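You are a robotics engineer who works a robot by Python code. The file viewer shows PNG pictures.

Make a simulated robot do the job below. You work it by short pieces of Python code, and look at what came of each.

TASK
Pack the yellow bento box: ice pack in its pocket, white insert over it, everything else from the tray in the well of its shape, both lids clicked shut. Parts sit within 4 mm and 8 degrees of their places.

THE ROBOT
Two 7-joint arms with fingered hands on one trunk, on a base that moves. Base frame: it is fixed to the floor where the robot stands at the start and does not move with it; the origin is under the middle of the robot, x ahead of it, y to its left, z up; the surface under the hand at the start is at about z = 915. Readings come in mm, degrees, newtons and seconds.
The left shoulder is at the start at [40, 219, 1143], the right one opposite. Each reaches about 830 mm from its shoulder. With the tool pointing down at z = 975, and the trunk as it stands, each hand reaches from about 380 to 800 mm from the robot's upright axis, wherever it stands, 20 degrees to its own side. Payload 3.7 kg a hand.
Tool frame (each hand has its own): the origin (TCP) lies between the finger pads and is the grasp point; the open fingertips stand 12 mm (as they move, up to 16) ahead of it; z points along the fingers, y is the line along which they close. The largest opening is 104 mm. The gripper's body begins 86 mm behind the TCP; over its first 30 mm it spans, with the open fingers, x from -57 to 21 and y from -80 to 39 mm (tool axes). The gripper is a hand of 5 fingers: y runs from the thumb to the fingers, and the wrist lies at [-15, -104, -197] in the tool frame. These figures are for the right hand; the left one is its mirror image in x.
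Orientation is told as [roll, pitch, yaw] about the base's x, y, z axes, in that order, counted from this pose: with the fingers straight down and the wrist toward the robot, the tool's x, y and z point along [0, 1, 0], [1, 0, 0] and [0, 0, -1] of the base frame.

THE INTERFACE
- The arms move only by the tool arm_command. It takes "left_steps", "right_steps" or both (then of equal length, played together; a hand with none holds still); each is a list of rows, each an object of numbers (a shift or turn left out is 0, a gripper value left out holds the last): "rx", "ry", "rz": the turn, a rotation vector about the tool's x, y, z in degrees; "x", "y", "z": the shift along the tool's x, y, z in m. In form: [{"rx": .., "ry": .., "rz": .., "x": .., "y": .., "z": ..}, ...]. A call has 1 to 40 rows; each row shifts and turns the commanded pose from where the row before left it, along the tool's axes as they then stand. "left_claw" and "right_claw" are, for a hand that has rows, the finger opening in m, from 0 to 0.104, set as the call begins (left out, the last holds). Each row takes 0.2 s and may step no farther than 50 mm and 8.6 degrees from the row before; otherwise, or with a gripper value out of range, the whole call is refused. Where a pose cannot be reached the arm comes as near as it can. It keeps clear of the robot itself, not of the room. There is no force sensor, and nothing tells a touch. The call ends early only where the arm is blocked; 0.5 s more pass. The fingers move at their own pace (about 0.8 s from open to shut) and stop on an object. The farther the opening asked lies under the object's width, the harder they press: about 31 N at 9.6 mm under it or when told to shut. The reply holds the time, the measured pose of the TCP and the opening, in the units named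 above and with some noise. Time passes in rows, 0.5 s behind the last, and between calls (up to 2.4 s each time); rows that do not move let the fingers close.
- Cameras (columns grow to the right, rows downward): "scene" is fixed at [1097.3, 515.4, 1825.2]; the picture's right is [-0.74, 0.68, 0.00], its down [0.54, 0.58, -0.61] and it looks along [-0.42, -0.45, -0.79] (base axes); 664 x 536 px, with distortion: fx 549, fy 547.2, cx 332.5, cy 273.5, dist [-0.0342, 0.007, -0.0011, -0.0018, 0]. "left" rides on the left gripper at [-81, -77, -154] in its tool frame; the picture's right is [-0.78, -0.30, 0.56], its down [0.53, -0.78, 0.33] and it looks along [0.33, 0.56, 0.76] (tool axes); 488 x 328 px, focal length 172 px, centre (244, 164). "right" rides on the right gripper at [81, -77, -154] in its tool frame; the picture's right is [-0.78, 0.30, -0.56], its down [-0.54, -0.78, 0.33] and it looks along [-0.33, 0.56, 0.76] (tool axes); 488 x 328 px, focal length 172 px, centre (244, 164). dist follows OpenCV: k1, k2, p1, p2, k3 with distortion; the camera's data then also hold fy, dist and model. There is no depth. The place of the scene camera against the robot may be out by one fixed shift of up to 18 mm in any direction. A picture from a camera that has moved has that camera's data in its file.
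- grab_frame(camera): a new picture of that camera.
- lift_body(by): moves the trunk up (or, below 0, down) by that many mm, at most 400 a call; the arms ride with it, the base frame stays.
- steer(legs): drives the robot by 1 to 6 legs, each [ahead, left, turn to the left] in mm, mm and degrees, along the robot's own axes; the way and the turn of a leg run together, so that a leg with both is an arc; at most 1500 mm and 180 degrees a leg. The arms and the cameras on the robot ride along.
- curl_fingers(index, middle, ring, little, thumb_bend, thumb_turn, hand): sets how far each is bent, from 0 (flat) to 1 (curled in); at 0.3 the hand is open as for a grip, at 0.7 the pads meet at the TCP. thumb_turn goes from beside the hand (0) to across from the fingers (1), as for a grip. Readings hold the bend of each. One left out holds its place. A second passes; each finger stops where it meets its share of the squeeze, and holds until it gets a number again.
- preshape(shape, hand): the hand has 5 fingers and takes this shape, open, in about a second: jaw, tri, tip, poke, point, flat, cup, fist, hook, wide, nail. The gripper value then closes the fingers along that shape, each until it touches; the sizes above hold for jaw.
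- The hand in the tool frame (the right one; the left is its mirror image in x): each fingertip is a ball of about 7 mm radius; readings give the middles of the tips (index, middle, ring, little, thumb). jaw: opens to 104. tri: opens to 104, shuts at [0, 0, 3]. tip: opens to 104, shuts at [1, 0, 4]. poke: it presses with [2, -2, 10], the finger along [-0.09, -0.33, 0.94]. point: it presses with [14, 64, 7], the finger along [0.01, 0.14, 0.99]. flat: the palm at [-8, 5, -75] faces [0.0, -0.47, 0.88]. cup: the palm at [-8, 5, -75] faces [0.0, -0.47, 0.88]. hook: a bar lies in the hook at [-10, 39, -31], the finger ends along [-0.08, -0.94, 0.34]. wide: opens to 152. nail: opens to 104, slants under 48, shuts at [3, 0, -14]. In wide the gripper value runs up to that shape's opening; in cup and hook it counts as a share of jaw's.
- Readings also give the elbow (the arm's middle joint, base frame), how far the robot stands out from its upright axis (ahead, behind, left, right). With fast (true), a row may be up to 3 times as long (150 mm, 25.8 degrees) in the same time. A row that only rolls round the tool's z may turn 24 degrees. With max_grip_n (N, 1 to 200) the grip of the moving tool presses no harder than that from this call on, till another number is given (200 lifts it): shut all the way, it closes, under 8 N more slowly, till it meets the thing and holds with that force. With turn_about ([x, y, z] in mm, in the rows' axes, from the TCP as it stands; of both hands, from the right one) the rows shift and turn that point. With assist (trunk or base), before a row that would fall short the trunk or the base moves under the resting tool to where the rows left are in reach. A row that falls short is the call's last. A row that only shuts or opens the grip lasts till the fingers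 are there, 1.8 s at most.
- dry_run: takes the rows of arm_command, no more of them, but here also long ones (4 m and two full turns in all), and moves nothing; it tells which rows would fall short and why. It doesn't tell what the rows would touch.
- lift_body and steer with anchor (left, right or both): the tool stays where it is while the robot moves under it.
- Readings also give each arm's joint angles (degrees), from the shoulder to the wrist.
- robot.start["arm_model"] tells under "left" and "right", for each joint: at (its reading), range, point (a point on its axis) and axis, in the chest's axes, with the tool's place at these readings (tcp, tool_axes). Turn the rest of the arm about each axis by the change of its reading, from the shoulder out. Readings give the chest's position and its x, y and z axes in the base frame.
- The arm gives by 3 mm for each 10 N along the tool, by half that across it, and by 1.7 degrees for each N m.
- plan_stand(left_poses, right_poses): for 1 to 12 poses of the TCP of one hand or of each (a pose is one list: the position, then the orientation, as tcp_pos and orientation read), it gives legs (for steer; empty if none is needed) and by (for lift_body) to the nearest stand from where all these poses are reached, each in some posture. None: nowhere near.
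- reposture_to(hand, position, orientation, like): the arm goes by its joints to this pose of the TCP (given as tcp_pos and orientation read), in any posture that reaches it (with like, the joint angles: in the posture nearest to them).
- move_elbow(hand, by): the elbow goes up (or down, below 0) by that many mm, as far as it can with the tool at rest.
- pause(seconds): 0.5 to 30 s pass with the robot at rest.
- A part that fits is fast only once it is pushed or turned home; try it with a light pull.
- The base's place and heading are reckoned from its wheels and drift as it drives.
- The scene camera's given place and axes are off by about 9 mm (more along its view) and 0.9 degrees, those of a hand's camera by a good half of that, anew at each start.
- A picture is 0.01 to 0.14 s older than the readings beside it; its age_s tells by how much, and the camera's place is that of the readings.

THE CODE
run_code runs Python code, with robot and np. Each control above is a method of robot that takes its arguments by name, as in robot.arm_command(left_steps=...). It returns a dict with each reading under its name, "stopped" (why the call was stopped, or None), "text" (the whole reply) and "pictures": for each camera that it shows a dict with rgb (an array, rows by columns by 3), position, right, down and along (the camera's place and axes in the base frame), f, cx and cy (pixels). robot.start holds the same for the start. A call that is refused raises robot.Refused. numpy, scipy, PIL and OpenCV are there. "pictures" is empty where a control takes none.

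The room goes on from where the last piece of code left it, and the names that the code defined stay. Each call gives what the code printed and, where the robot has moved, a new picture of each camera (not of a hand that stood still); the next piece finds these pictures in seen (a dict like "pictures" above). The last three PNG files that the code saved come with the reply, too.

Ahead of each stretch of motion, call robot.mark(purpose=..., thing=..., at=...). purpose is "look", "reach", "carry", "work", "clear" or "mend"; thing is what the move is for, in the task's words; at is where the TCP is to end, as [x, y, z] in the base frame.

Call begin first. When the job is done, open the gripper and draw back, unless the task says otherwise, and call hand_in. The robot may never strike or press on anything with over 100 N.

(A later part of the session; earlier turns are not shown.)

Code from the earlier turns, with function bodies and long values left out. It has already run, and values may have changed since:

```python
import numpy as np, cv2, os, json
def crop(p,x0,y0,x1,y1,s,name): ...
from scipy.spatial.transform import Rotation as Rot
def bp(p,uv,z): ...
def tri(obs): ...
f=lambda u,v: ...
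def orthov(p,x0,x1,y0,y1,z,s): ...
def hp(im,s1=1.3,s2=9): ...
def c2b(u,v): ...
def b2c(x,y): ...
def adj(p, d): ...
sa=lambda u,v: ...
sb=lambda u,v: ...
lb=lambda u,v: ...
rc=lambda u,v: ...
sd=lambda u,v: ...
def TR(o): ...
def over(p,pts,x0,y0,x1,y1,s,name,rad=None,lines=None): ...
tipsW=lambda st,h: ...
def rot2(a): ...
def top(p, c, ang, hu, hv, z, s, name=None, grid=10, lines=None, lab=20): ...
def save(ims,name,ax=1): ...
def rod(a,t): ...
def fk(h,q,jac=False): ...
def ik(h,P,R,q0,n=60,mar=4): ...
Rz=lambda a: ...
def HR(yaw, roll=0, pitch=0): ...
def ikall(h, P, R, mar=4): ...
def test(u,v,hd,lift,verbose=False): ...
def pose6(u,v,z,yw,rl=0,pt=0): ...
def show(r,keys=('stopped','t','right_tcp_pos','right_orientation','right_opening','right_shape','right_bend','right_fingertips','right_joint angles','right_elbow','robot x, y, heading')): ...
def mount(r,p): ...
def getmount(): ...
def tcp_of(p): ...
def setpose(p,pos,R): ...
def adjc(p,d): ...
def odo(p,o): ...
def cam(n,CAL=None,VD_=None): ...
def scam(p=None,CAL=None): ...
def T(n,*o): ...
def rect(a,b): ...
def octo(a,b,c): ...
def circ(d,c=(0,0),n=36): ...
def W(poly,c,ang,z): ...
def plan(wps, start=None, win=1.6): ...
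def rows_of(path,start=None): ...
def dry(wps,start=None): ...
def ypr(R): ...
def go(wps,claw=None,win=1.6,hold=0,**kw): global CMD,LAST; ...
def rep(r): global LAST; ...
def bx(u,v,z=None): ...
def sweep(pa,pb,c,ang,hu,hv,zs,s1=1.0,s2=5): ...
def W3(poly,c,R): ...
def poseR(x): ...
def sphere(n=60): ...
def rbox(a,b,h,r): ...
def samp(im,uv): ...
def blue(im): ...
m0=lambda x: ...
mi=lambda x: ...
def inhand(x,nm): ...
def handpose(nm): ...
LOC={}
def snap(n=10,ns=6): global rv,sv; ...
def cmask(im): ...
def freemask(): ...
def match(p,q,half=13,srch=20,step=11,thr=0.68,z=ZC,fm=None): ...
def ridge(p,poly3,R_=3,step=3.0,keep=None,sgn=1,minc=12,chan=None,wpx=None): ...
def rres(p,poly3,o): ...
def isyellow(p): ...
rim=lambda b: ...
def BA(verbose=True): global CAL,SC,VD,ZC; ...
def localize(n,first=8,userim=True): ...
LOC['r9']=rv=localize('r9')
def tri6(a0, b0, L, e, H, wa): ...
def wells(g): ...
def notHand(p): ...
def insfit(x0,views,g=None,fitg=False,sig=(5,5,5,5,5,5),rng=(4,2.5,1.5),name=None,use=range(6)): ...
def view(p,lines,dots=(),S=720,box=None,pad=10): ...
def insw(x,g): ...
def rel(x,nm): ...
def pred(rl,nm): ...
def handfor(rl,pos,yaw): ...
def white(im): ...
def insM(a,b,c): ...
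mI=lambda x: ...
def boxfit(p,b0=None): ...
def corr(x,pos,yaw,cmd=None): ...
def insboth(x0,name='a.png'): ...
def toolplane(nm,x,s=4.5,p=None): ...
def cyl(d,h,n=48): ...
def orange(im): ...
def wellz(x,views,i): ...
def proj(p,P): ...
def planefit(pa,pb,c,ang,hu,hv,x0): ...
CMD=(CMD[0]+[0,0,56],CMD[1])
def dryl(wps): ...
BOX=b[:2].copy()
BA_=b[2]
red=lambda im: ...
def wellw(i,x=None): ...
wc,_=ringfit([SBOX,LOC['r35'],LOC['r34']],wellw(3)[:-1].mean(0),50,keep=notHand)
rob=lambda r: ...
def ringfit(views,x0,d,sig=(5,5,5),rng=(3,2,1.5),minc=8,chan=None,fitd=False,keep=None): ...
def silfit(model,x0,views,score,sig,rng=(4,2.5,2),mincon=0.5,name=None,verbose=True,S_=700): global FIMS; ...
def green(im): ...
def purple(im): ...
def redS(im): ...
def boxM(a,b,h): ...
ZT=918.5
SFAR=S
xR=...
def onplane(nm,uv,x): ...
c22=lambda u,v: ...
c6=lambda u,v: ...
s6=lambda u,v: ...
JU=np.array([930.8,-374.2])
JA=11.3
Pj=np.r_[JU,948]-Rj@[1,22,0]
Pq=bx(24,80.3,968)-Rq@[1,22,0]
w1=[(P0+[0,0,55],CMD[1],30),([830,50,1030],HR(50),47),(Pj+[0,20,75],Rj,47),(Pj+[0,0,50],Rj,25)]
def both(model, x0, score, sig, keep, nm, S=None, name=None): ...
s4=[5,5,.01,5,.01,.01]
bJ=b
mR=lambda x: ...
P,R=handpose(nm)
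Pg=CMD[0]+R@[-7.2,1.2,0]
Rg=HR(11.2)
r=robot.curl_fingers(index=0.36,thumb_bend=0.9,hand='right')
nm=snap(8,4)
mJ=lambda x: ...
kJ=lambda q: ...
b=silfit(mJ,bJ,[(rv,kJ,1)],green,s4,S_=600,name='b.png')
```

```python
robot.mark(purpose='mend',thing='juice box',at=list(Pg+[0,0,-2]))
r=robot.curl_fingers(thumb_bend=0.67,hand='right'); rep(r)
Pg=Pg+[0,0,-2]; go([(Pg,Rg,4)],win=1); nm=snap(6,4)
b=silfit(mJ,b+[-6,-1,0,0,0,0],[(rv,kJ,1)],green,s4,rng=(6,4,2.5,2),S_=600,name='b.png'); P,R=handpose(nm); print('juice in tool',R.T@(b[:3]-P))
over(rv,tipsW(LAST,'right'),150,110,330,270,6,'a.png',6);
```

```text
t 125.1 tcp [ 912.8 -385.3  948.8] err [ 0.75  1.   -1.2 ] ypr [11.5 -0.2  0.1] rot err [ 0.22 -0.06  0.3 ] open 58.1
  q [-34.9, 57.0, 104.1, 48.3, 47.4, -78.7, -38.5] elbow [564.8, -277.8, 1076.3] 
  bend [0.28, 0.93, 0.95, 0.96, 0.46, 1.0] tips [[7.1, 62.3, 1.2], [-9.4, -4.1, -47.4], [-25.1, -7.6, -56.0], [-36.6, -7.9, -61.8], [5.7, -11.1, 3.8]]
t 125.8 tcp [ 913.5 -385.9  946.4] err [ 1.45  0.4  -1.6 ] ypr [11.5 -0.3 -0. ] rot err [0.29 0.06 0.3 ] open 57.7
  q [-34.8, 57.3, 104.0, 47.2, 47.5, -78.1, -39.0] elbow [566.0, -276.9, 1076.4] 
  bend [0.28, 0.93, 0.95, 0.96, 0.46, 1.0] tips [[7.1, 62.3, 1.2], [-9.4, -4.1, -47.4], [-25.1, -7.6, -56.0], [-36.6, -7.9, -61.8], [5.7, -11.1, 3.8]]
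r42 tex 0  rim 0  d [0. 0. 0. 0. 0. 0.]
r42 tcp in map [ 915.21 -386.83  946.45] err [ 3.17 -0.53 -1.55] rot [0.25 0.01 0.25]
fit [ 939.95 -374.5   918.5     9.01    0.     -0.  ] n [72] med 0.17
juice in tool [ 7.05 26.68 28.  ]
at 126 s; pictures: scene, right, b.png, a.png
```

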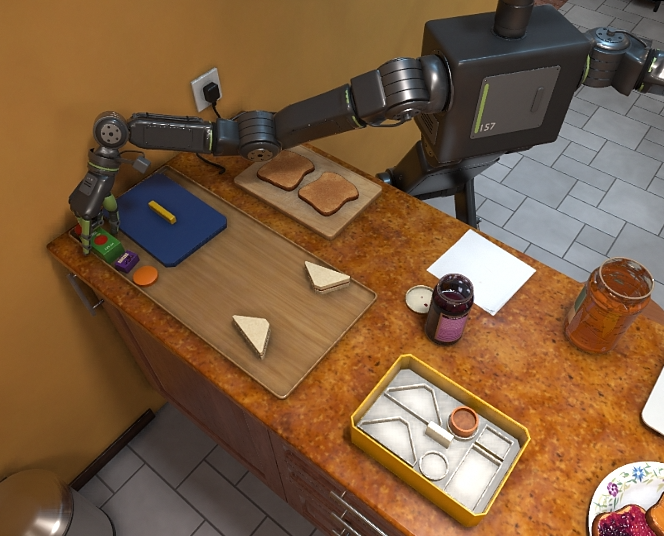

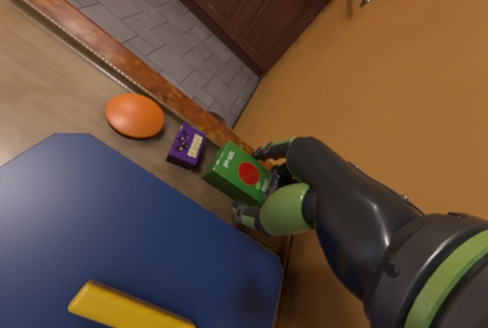

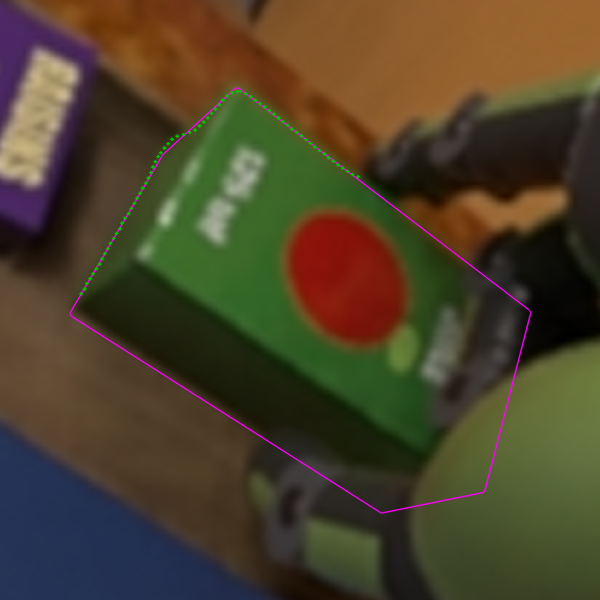

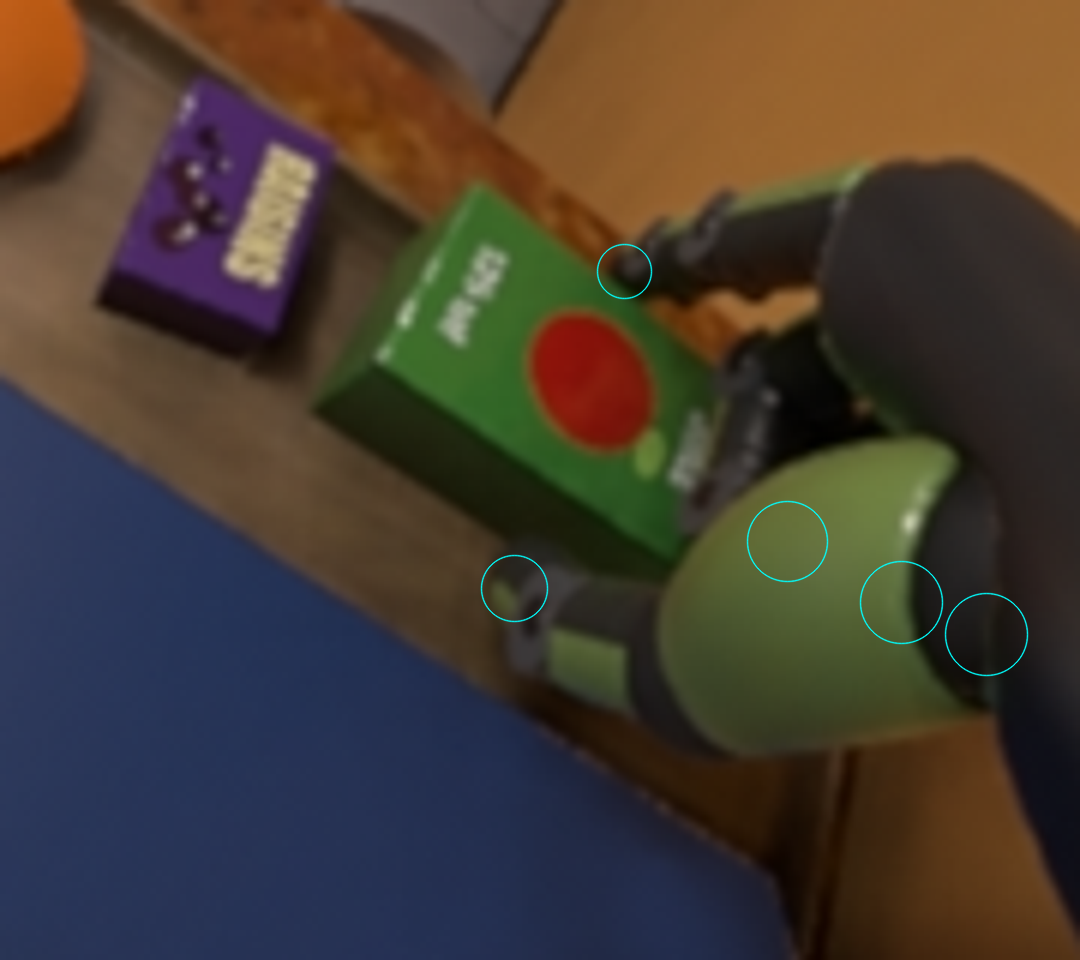

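```python
Pg=Pg+R@[0.5,3.5,0]; Rg=HR(9.5); go([(Pg,Rg,4,2)],win=1)
r=robot.curl_fingers(index=0.7,thumb_bend=0.9,hand='right'); rep(r); nm=snap(6,4)
b=silfit(mJ,b,[(rv,kJ,1)],green,s4,rng=(6,4,2.5,2),S_=600,name='b.png'); P,R=handpose(nm); print('juice in tool',R.T@(b[:3]-P))
over(rv,tipsW(LAST,'right'),150,110,330,270,6,'a.png',6);
```

```text
t 126.5 tcp [ 916.2 -383.   944.4] err [ 0.82  2.12 -3.6 ] ypr [ 9.7 -0.4 -0.1] rot err [0.38 0.17 0.2 ] open 57.7
  q [-34.0, 57.0, 102.7, 48.4, 46.4, -77.6, -36.3] elbow [565.8, -277.2, 1073.9] 
  bend [0.28, 0.93, 0.95, 0.96, 0.46, 1.0] tips [[7.1, 62.3, 1.2], [-9.4, -4.1, -47.4], [-25.1, -7.6, -56.0], [-36.6, -7.9, -61.8], [5.7, -11.1, 3.8]]
t 127.5 tcp [ 916.2 -384.1  945.6] err [ 0.82  1.02 -2.4 ] ypr [ 9.6 -0.3 -0. ] rot err [0.3  0.05 0.1 ] open 45.7
  q [-34.0, 56.9, 102.8, 48.5, 46.4, -77.5, -36.1] elbow [566.7, -275.1, 1074.7] 
  bend [0.32, 0.93, 0.95, 0.96, 0.62, 0.99] tips [[10.5, 55.5, 4.0], [-9.4, -4.1, -47.4], [-25.1, -7.6, -56.0], [-36.6, -7.9, -61.8], [7.1, -3.8, 0.1]]
r43 tex 0  rim 0  d [0. 0. 0. 0. 0. 0.]
r43 tcp in map [ 915.37 -385.02  945.18] err [-0.01  0.09 -2.82] rot [0.37 0.03 0.03]
fit [ 937.94 -375.01  918.5     9.48    0.     -0.  ] n [72] med 0.2
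juice in tool [ 5.97 23.9  26.74]
at 128 s; pictures: scene, right, b.png, a.png
```

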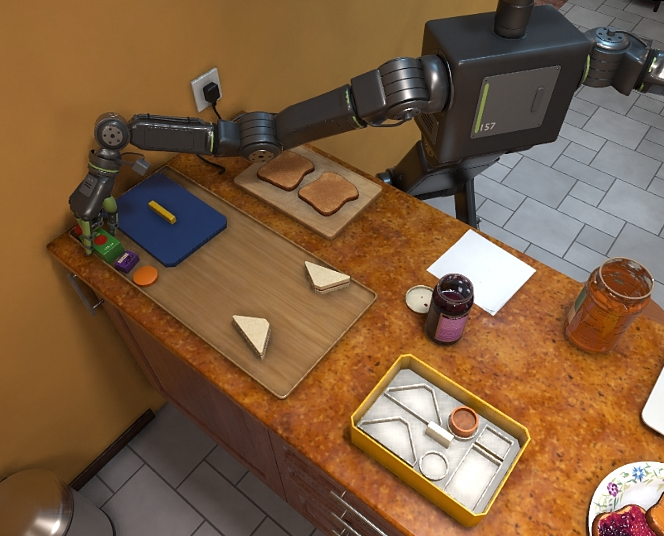

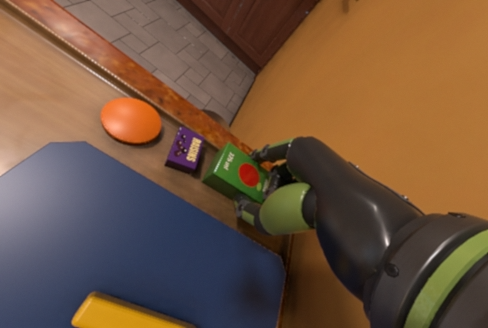

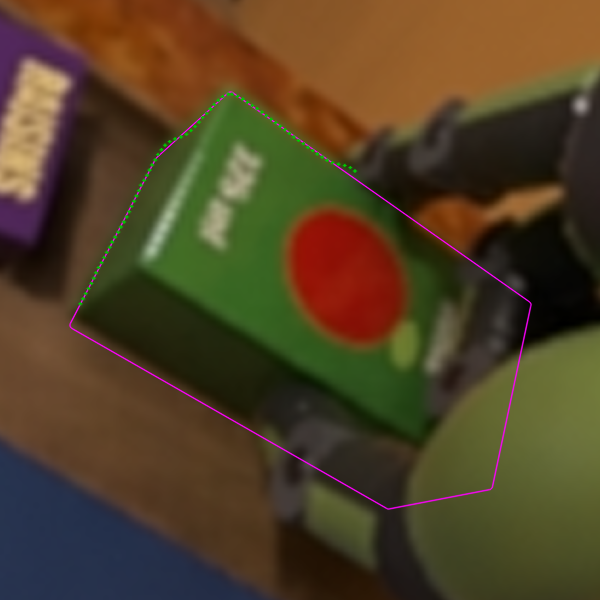

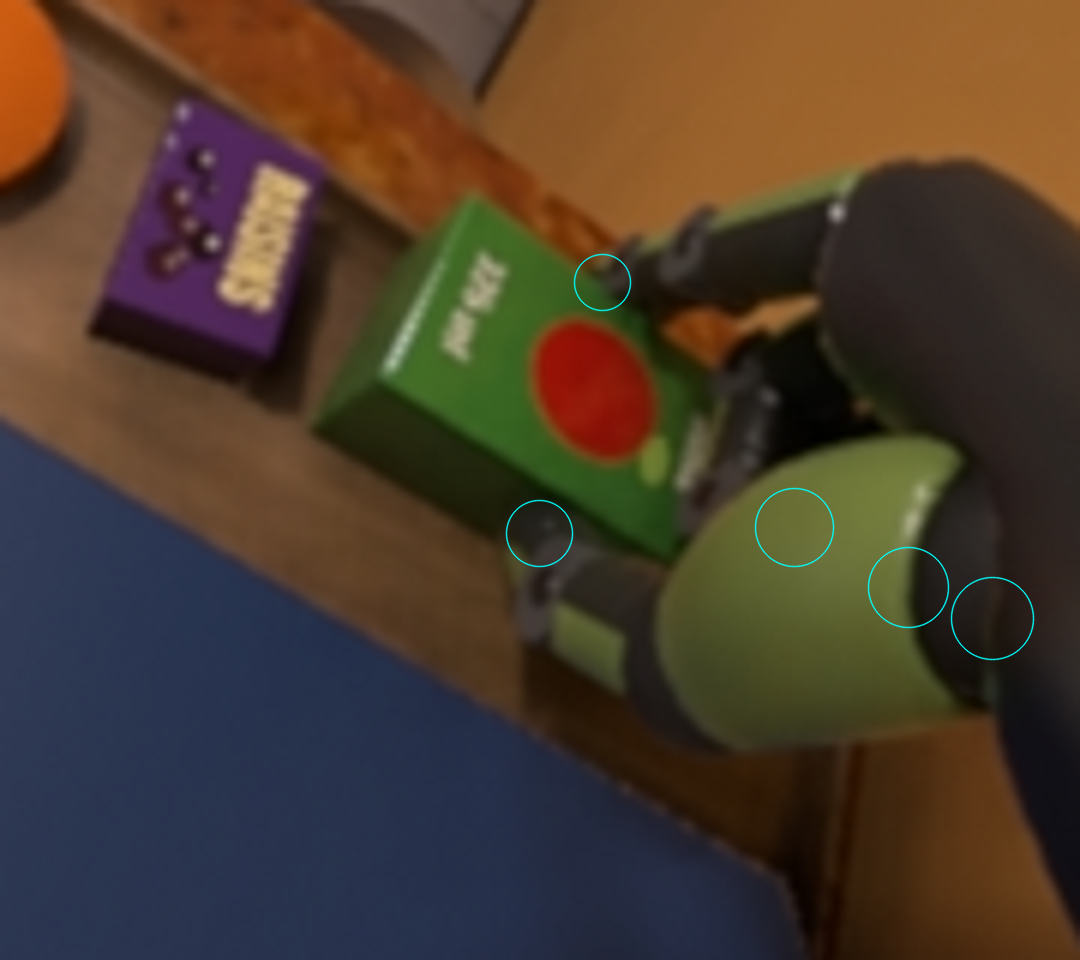

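```python
rJ=rel(b,nm)
robot.mark(purpose='carry',thing='juice box',at=list(Pq))
go([(Pg+[0,0,18],Rg,7)],win=1); nm=snap(6,6)
x=silfit(mJ,pred(rJ,nm),[(rv,lambda q:q[0]<250,1),(sv,None,1)],green,[4,4,4,4,4,4],rng=(6,4,2.5,2),S_=600,name='b.png'); rJ=rel(x,nm); print('juice in tool',rJ[0])
over(rv,tipsW(LAST,'right'),150,110,330,270,6,'a.png',6);
```

```text
t 128.9 tcp [ 915.9 -383.1  963.6] err [ 0.52  2.02 -2.4 ] ypr [ 9.5 -0.   0.2] rot err [ 0.03 -0.2   0.  ] open 28.3
  q [-35.5, 57.9, 104.6, 49.9, 46.1, -79.5, -35.0] elbow [564.4, -278.7, 1079.8] 
  bend [0.35, 0.93, 0.95, 0.96, 0.8, 0.98] tips [[12.8, 49.9, 6.6], [-9.4, -4.1, -47.4], [-25.1, -7.6, -56.0], [-36.6, -7.9, -61.8], [5.5, 8.2, -7.5]]
r44 tex 0  rim 0  d [0. 0. 0. 0. 0. 0.]
r44 tcp in map [ 914.35 -383.19  964.97] err [-1.03  1.93 -1.03] rot [ 0.03 -0.11  0.  ]
fit [ 938.61 -373.06  927.82   12.02    2.92   15.14] n [80, 97] med 0.57
juice in tool [ 5.98 25.52 37.21]
at 129 s; pictures: scene, right, b.png, a.png
```

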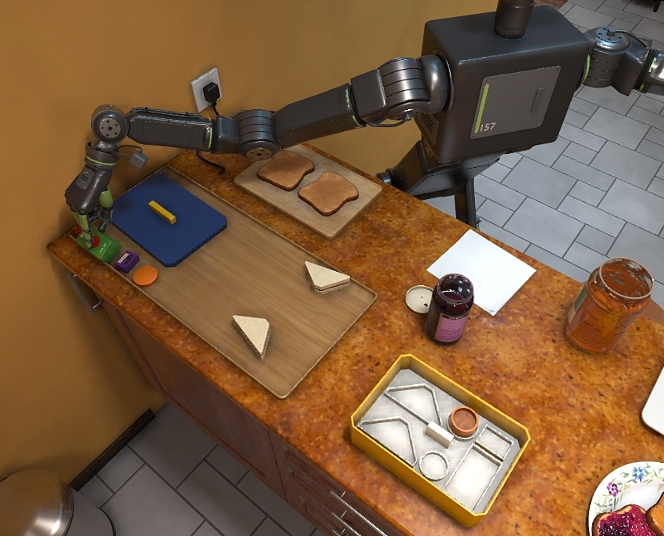

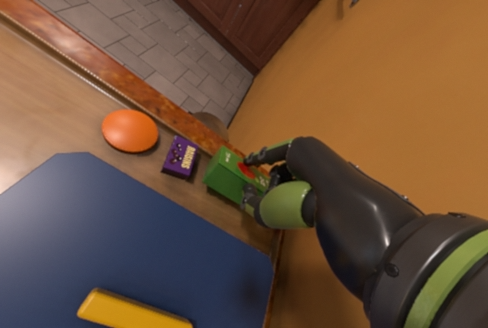

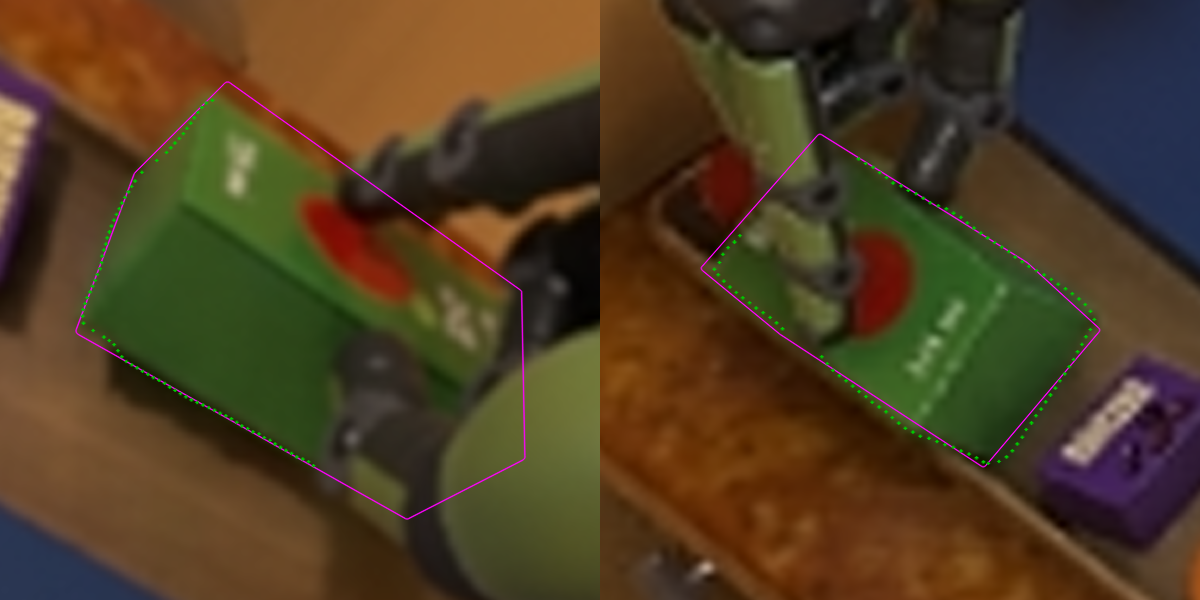

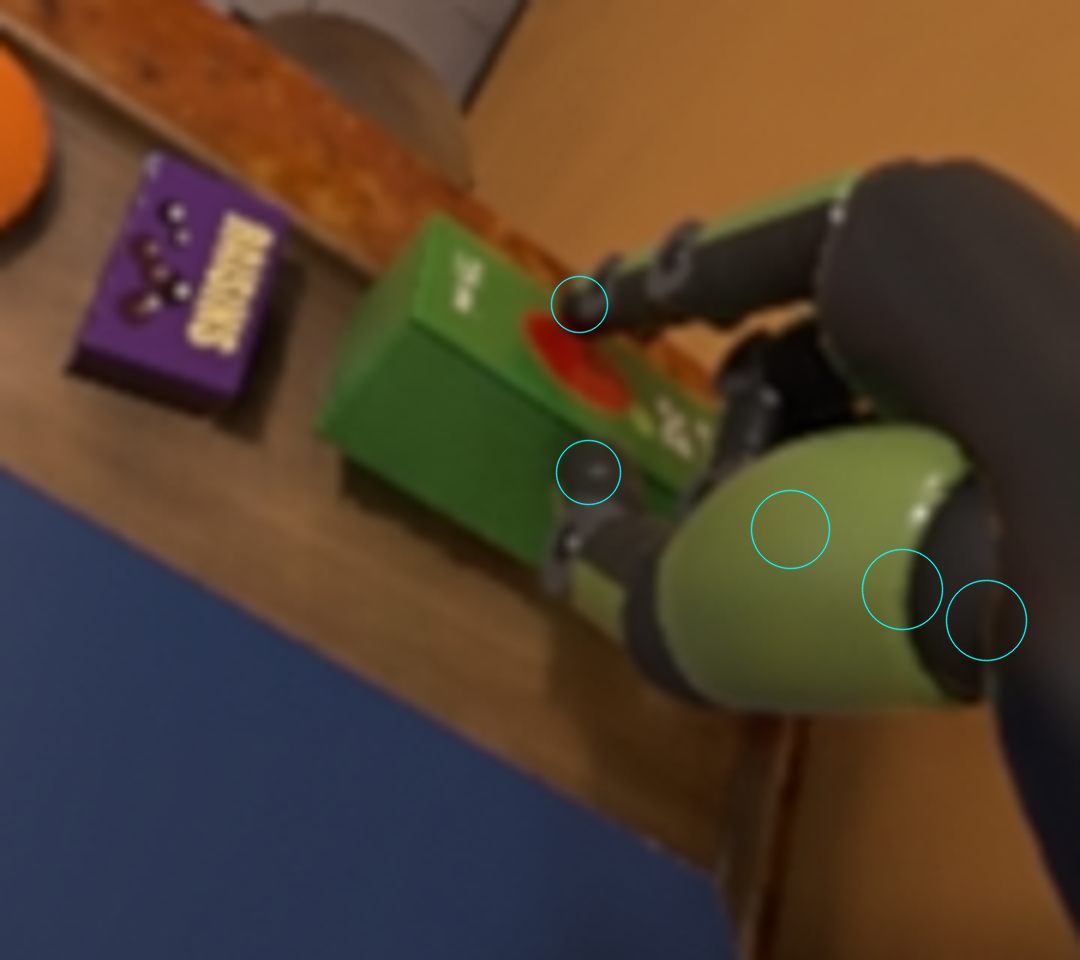

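```python
robot.mark(purpose='mend',thing='juice box',at=[936,-375,948])
r=robot.curl_fingers(index=0.25,thumb_bend=0.6,hand='right'); rep(r)
go([(np.r_[Pg[:2]+[3,0],978],Rg,12),([934,-374,985],Rg,14)],win=1.2)
r=robot.preshape(shape='tri',hand='right'); rep(r); nm=snap(8,6)
kJ=lambda q:q[0]<256 and q[1]<216 and not(q[0]>222 and q[1]>225)
b=silfit(mJ,[937,-375,ZT,9.5,0,0],[(rv,kJ,1)],green,s4,rng=(8,5,2.5,2),S_=600,name='b.png'); P,R=handpose(nm); print('juice in tool',R.T@(b[:3]-P))
over(rv,tipsW(LAST,'right'),150,110,330,280,6,'a.png',6);
```

```text
t 130.2 tcp [ 917.6 -383.   964.6] err [ 2.22  2.12 -1.4 ] ypr [ 9.6 -0.   0.1] rot err [ 0.02 -0.1   0.1 ] open 69.6
  q [-35.5, 57.9, 104.5, 49.8, 46.1, -79.5, -35.0] elbow [567.6, -276.9, 1080.0] 
  bend [0.26, 0.93, 0.95, 0.96, 0.49, 1.0] tips [[6.8, 63.5, -0.6], [-9.4, -4.1, -47.4], [-25.1, -7.6, -56.0], [-36.6, -7.9, -61.8], [4.1, -20.7, 2.5]]
t 131.4 tcp [ 936.9 -373.4  983.8] err [ 2.9  0.6 -1.2] ypr [ 9.5 -0.   0.1] rot err [ 0.02 -0.1  -0.  ] open 70.9
  q [-36.1, 63.1, 104.5, 44.8, 45.6, -78.8, -34.2] elbow [584.6, -271.3, 1102.7] 
  bend [0.26, 0.93, 0.95, 0.96, 0.47, 1.0] tips [[7.4, 63.9, 1.2], [-9.4, -4.1, -47.4], [-25.1, -7.6, -56.0], [-36.6, -7.9, -61.8], [4.3, -21.5, 3.0]]
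t 132.3 tcp [ 936.6 -373.7  983.3] err [ 2.6  0.3 -1.7] ypr [ 9.6 -0.   0.1] rot err [ 0.02 -0.1   0.1 ] open 99.9
  q [-36.1, 63.0, 104.5, 44.8, 45.6, -78.7, -34.3] elbow [582.4, -270.5, 1101.2] 
  bend [0.3, 0.33, 0.95, 0.96, 0.3, 0.98] tips [[8.9, 59.6, 2.8], [-9.0, 54.8, 3.6], [-25.1, -7.6, -56.0], [-35.1, -8.0, -62.1], [0.0, -58.0, 1.8]]
r45 tex 0  rim 0  d [0. 0. 0. 0. 0. 0.]
r45 tcp in map [ 937.12 -372.96  982.81] err [ 3.12  1.04 -2.19] rot [ 0.02 -0.06  0.11]
fit [ 936.79 -373.39  918.5     8.09    0.      0.  ] n [94] med 0.19
juice in tool [-0.39 -0.46 64.31]
at 132 s; pictures: scene, right, b.png, a.png
```

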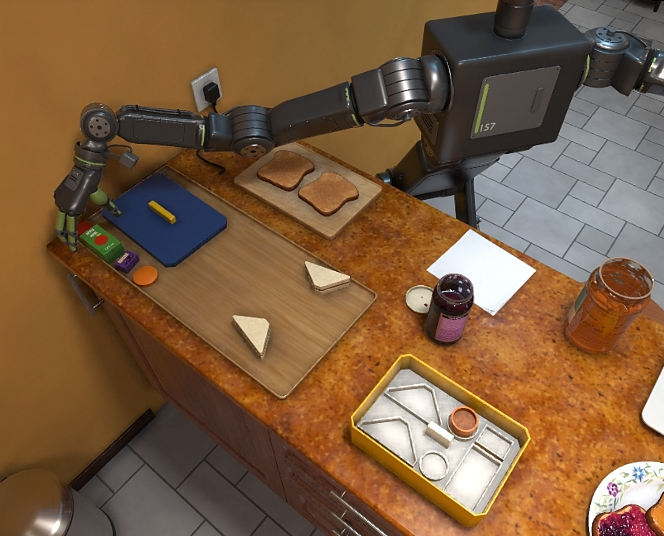

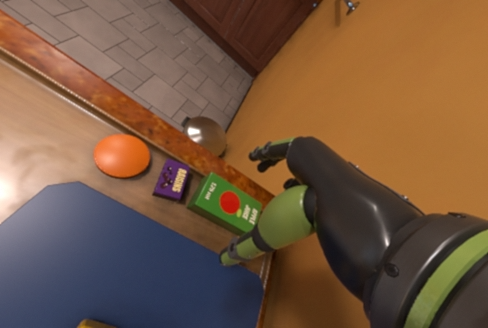

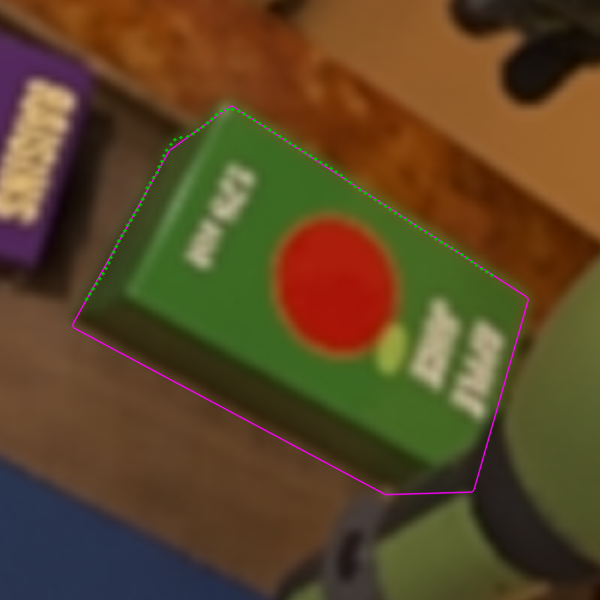

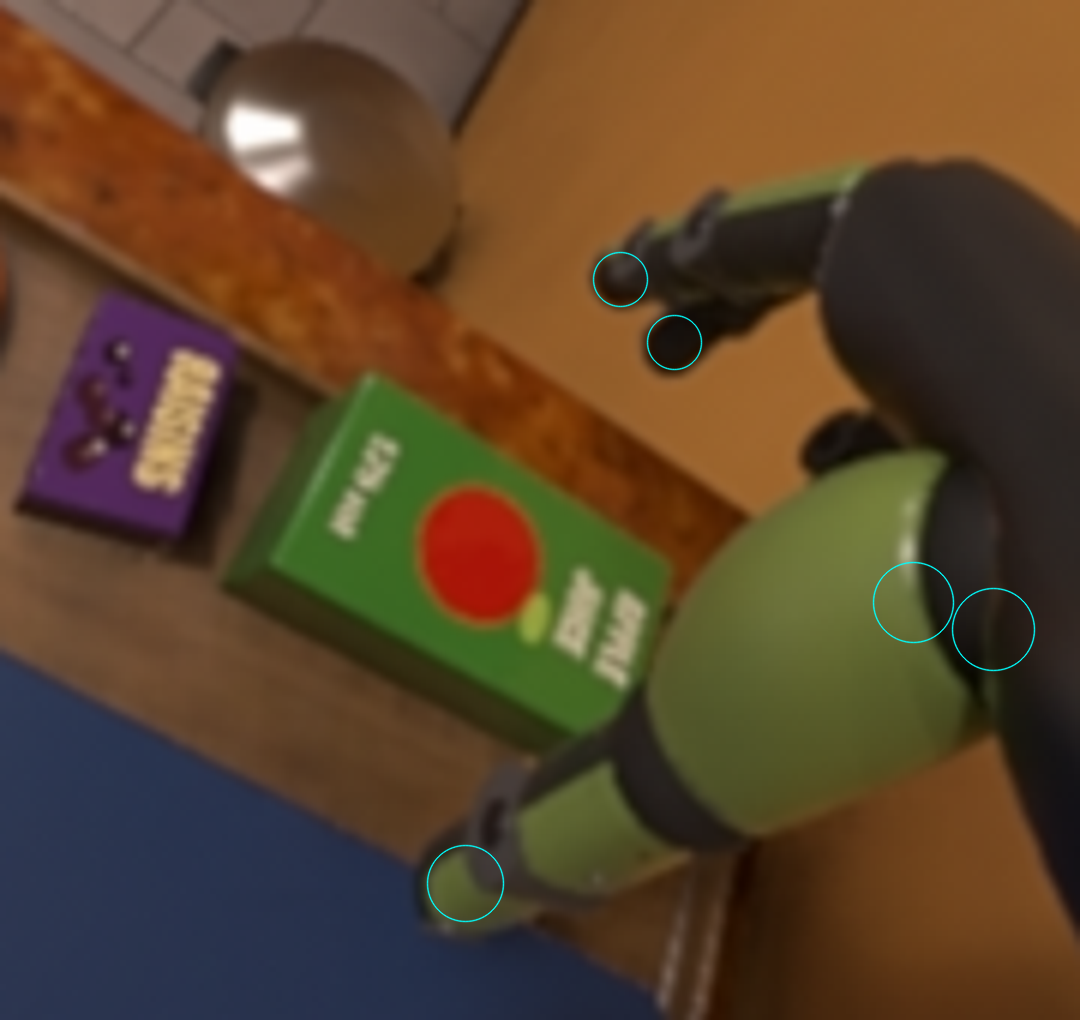

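```python
import inspect,time
nm=snap()
save(rv['rgb'],'a.png') if False else None
```

```text
r46 tex 0  rim 0  d [0. 0. 0. 0. 0. 0.]
r46 tcp in map [ 937.11 -372.97  982.82] err [ 3.11  1.03 -2.18] rot [ 0.02 -0.06  0.11]
at 132 s; pictures: none, as the robot has not moved
```

```python
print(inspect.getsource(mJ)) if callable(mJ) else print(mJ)
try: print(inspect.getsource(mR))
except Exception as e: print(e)
print('b',b)
crop(rv,0,0,488,328,2.5,'a.png'); crop(sv,0,0,664,536,1.8,'b.png')
```

```text
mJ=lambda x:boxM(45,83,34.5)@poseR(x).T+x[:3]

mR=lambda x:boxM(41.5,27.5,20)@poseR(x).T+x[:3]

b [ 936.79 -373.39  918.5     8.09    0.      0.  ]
at 132 s; pictures: a.png, b.png
```

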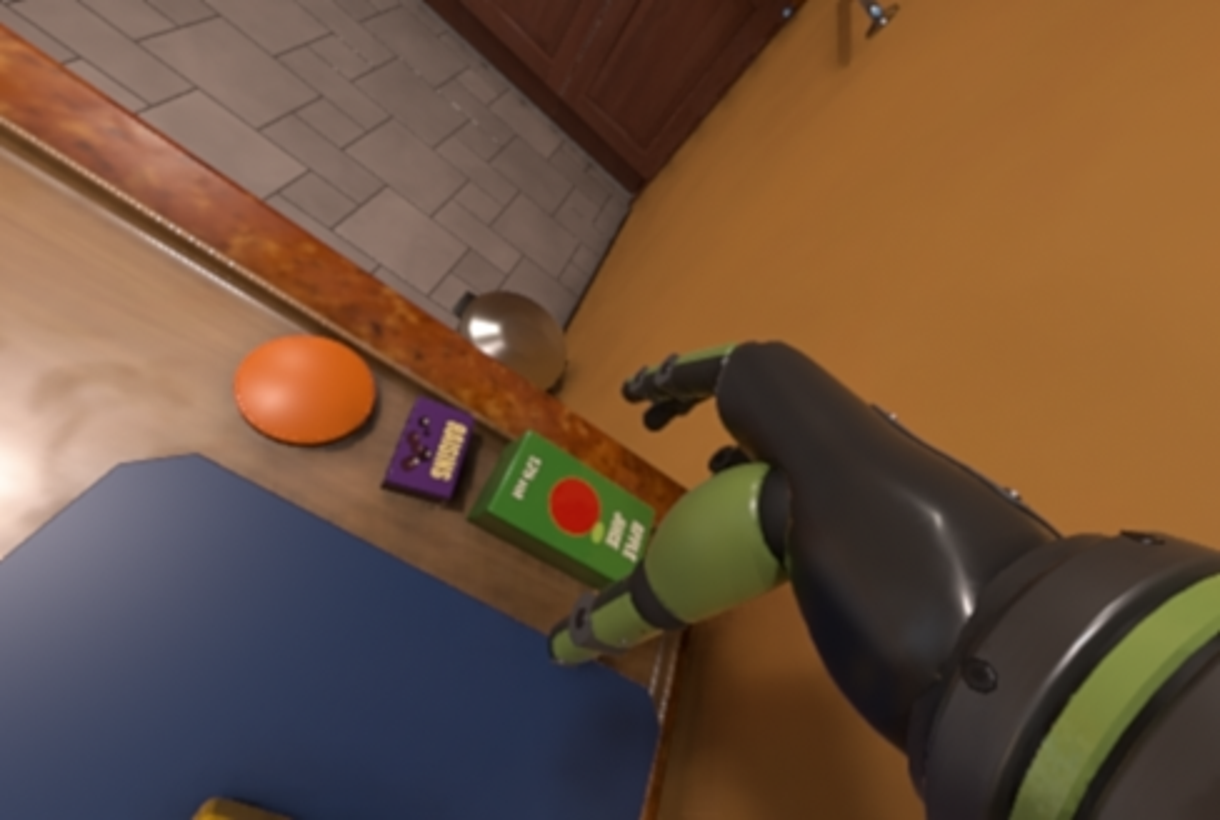

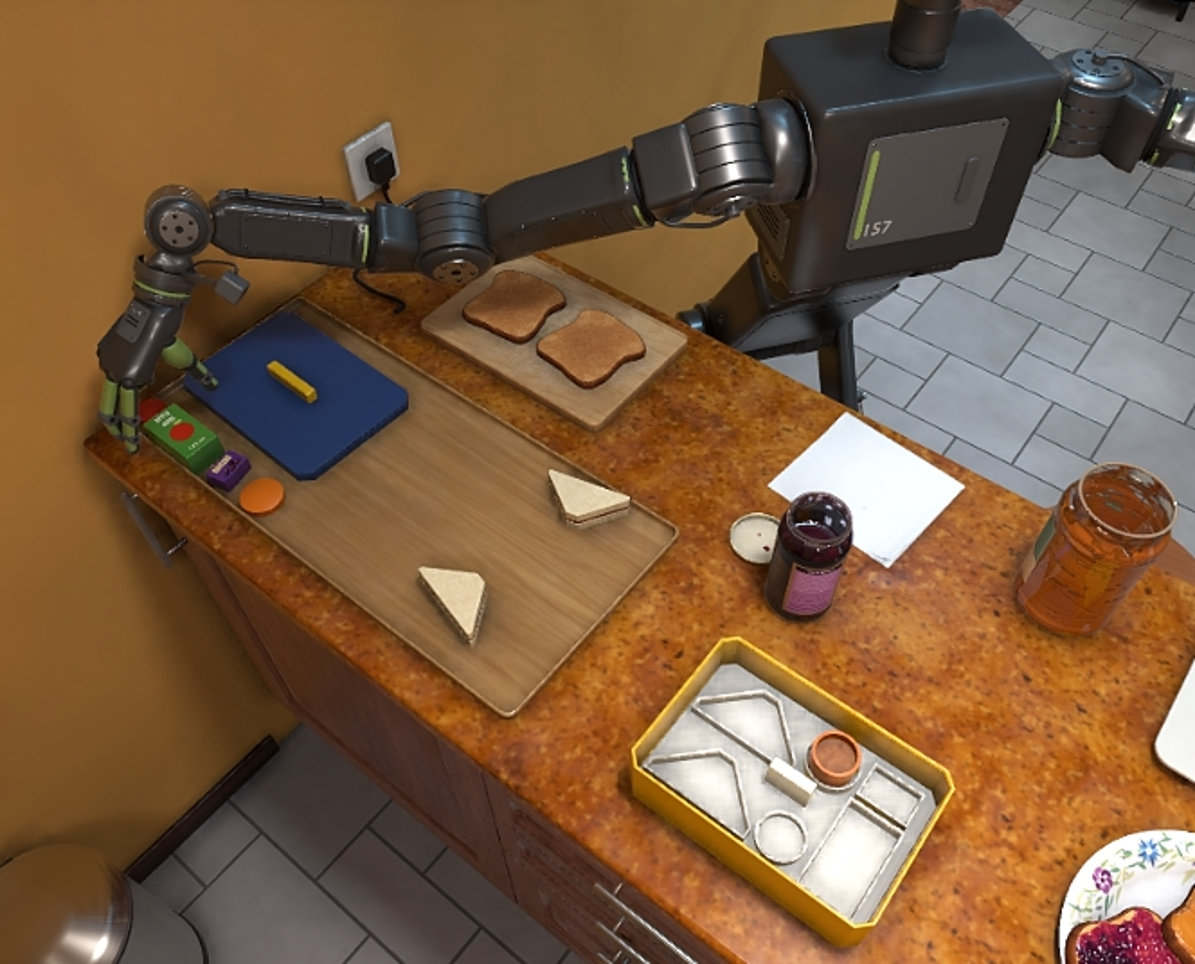

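```python
robot.mark(purpose='reach',thing='juice box',at=[937,-373,948])
go([([934,-374,950],HR(8.4),14)],claw=62)
go([],claw=0,hold=1,max_grip_n=12)
```

```text
t 133.7 tcp [ 936.  -373.8  947.6] err [ 2.   0.2 -2.4] ypr [ 8.6 -0.1 -0.2] rot err [0.07 0.21 0.2 ] open 61.4
  q [-32.7, 60.3, 100.2, 44.3, 45.6, -75.0, -34.8] elbow [582.3, -270.4, 1083.6] 
  bend [0.47, 0.46, 0.95, 0.96, 0.47, 0.99] tips [[9.0, 38.3, 3.5], [-9.4, 38.7, 4.6], [-25.1, -7.6, -56.0], [-35.1, -8.0, -62.1], [0.2, -39.4, 3.1]]
t 135.0 tcp [ 936.  -373.7  947.8] err [ 2.   0.3 -2.2] ypr [ 8.6 -0.1 -0.2] rot err [0.07 0.21 0.2 ] open 41.6
  q [-32.7, 60.3, 100.2, 44.3, 45.6, -75.1, -34.8] elbow [582.3, -270.4, 1083.6] 
  bend [0.54, 0.54, 0.96, 0.97, 0.54, 1.0] tips [[8.4, 26.6, 4.4], [-9.1, 26.9, 4.1], [-24.9, -7.6, -57.1], [-36.4, -8.1, -64.2], [-0.5, -29.1, 3.4]]
at 135 s; pictures: scene, right
```

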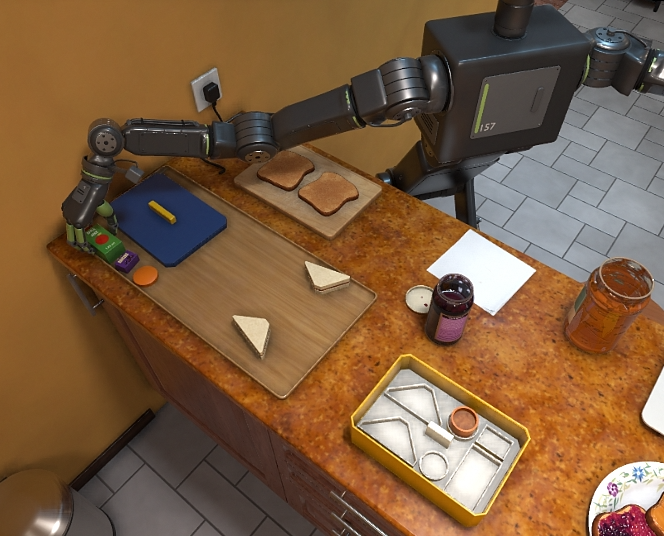

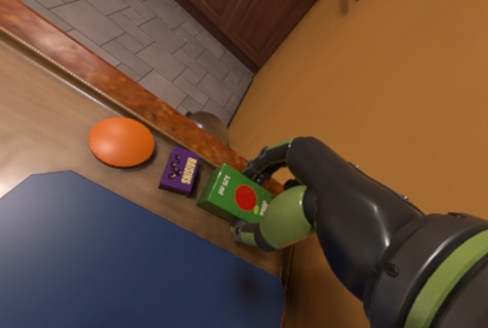

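```python
nm=snap()
xJ=silfit(mJ,np.r_[b],[(rv,None,1)],green,s4,name='a.png')
rlJ=rel(xJ,nm); print(rlJ[0], Rot.from_matrix(rlJ[1]@TR([0,0,0])).as_euler('xyz',degrees=True))
for i in range(6):
    w=wellw(i); print(i,len(w),((w[:,:2]-BOX)@rot2(BA_)).round(1).tolist() if len(w)<10 else ((w[:-1,:2].mean(0)-BOX)@rot2(BA_)).round(1), w[:,2].mean().round(1))
```

```text
r47 tex 0  rim 0  d [0. 0. 0. 0. 0. 0.]
r47 tcp in map [ 935.96 -374.1   947.  ] err [ 1.96 -0.1  -3.  ] rot [0.04 0.08 0.38]
fit [ 934.68 -374.8   918.5     8.77    0.     -0.  ] n [101] med 0.4
[-0.53 -1.34 28.5 ] [-0.07 -0.05  0.  ]
0 7 [[65.2, -110.5], [54.6, -110.5], [10.4, -66.7], [10.3, -48.5], [54.4, -4.6], [65.0, -4.6], [65.2, -110.5]] 951.9
1 7 [[-11.3, -110.4], [-21.9, -110.4], [-66.1, -66.6], [-66.1, -48.4], [-22.0, -4.5], [-11.4, -4.5], [-11.3, -110.4]] 950.3
2 25 [42.9 22.1] 949.4
3 25 [-44.3  24.3] 950.0
4 5 [[69.8, 53.6], [-22.0, 53.5], [-22.0, 107.2], [69.7, 107.3], [69.8, 53.6]] 953.9
5 5 [[-32.7, 55.9], [-67.8, 55.9], [-67.9, 105.2], [-32.8, 105.3], [-32.7, 55.9]] 948.8
at 135 s; pictures: a.png
```

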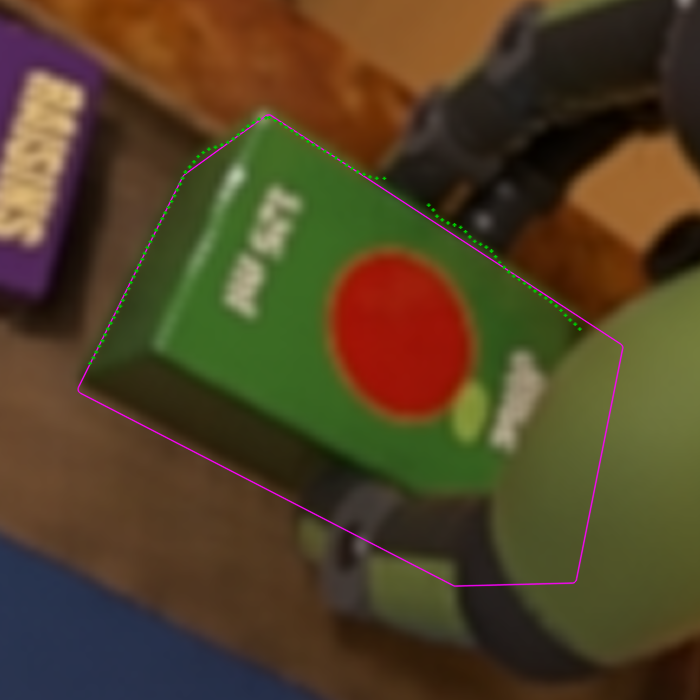

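```python
ZF=938.3
def tiltpose(edge_uv,zedge,yaw,pitch,rl,half,roll=0):
    # hand pose so that the held item's thumb-side (pitch>0) bottom edge lies at edge_uv (box frame)
    R=HR(yaw,roll,pitch)
    e_tool=rl[0]+np.array([0,-half*np.sign(pitch),0])
    return bx(edge_uv[0],edge_uv[1],zedge)-R@e_tool,R
PJ,RJ=tiltpose((23.2,59.3),ZF,BA_+90,16,rlJ,22.5); print(PJ)
robot.mark(purpose='carry',thing='juice box',at=[float(v) for v in PJ])
go([([934,-370,990],HR(8.4),18)])
wps=[([900,-250,1020],HR(20),40),([830,100,1030],HR(60,0,8),45),(PJ+[0,-25,55],RJ,45),(PJ+[-2,-1,22],RJ,20)]
dry(wps+[(PJ,RJ,10)])
nm=snap(); x=silfit(mJ,pred(rlJ,nm),[(rv,None,1)],green,[5,5,2,5,5,5],name='a.png'); print(pred(rlJ,nm))
```

```text
[755.33 469.76 972.27]
t 136.3 tcp [ 935.5 -368.8  986.6] err [ 1.5  1.2 -3.4] ypr [ 8.6 -0.1 -0.2] rot err [0.07 0.21 0.2 ] open 41.1
  q [-35.3, 62.5, 103.6, 47.0, 44.8, -79.6, -32.1] elbow [583.1, -274.1, 1099.3] 
  bend [0.55, 0.55, 1.0, 1.0, 0.53, 1.0] tips [[8.4, 26.6, 4.4], [-8.1, 27.0, 4.0], [-24.8, -4.4, -64.9], [-37.1, -5.6, -69.7], [-0.5, -29.1, 3.4]]
25 rows; every row is in reach
right fingertips at the last pose, as now bent (base frame): [[744.0, 496.0, 974.0], [760.0, 498.0, 974.0], [784.0, 452.0, 1031.0], [797.0, 451.0, 1036.0], [760.0, 444.0, 959.0]]
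r48 tex 0  rim 0  d [0. 0. 0. 0. 0. 0.]
r48 tcp in map [ 935.9  -369.41  985.1 ] err [ 1.9   0.59 -4.9 ] rot [0.11 0.18 0.31]
fit [ 938.18 -370.91  951.58    7.22   -0.76   -2.4 ] n [98] med 0.39
[ 934.57 -370.08  956.6     8.71    0.08    0.09]
at 136 s; pictures: scene, right, a.png
```

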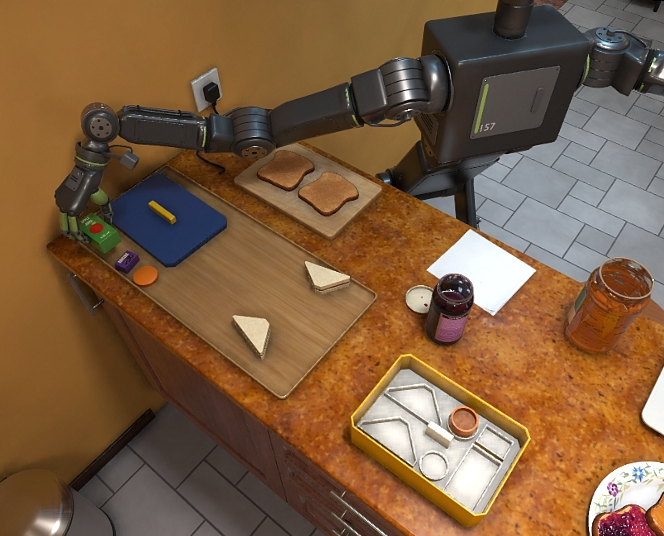

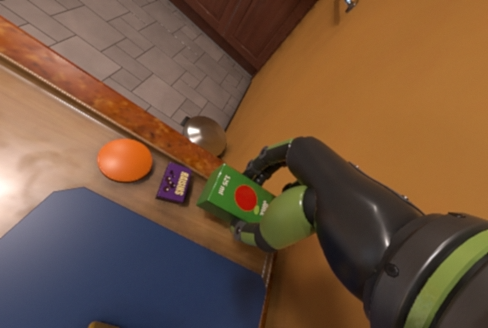

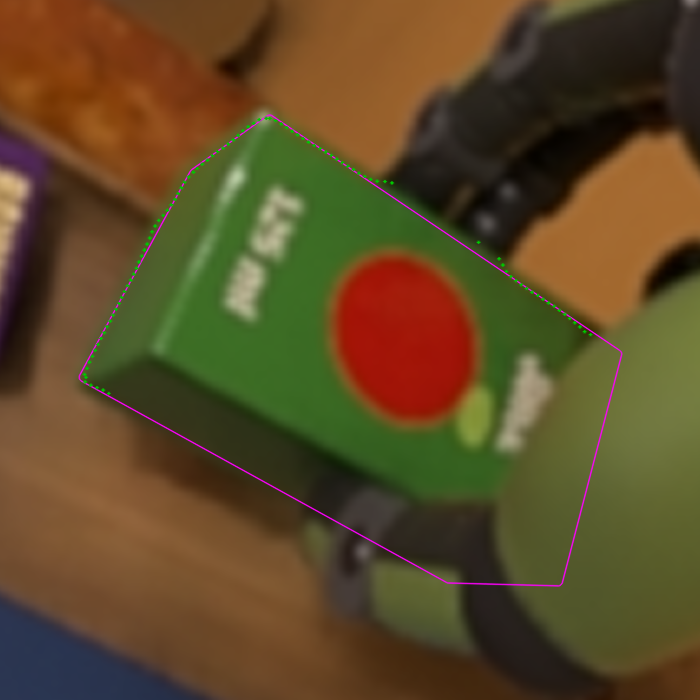

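```python
wps=[([900,-250,1020],HR(20),36),([830,100,1030],HR(60,0,8),42),(PJ+[0,-25,60],RJ,40),(PJ+[-2,-1,28],RJ,16)]
go(wps)
nm=snap(); x=silfit(mJ,pred(rlJ,nm),[(rv,None,1),(sv,None,1)],green,[5,5,5,5,5,5],name='a.png'); print(pred(rlJ,nm))
```

```text
t 142.4 tcp [753.5 468.9 999.2] err [ 0.17  0.14 -1.07] ypr [98.7 -0.  15.6] rot err [-0.4  -0.06 -0.26] open 40.3
  q [63.6, 31.8, -24.8, 48.3, 73.1, -66.3, -44.2] elbow [623.5, 82.2, 1095.3] 
  bend [0.55, 0.55, 1.0, 1.0, 0.53, 1.0] tips [[9.2, 26.9, 4.2], [-9.3, 27.1, 4.6], [-25.4, -3.8, -65.3], [-36.8, -6.1, -70.5], [-0.5, -29.1, 3.4]]
r49 tex 230 0.14 rim 97 0.16 d [ 1.04  1.86 -0.84  0.01 -0.11  0.12]
r49 tcp in map [755.64 467.69 998.18] err [ 2.31 -1.07 -2.09] rot [-0.3   0.05 -0.26]
fit [758.84 476.14 971.69  99.84  -6.23 -14.17] n [52, 38] med 0.48
[755.15 474.11 970.38  98.67   0.05 -15.78]
at 142 s; pictures: scene, right, a.png
```

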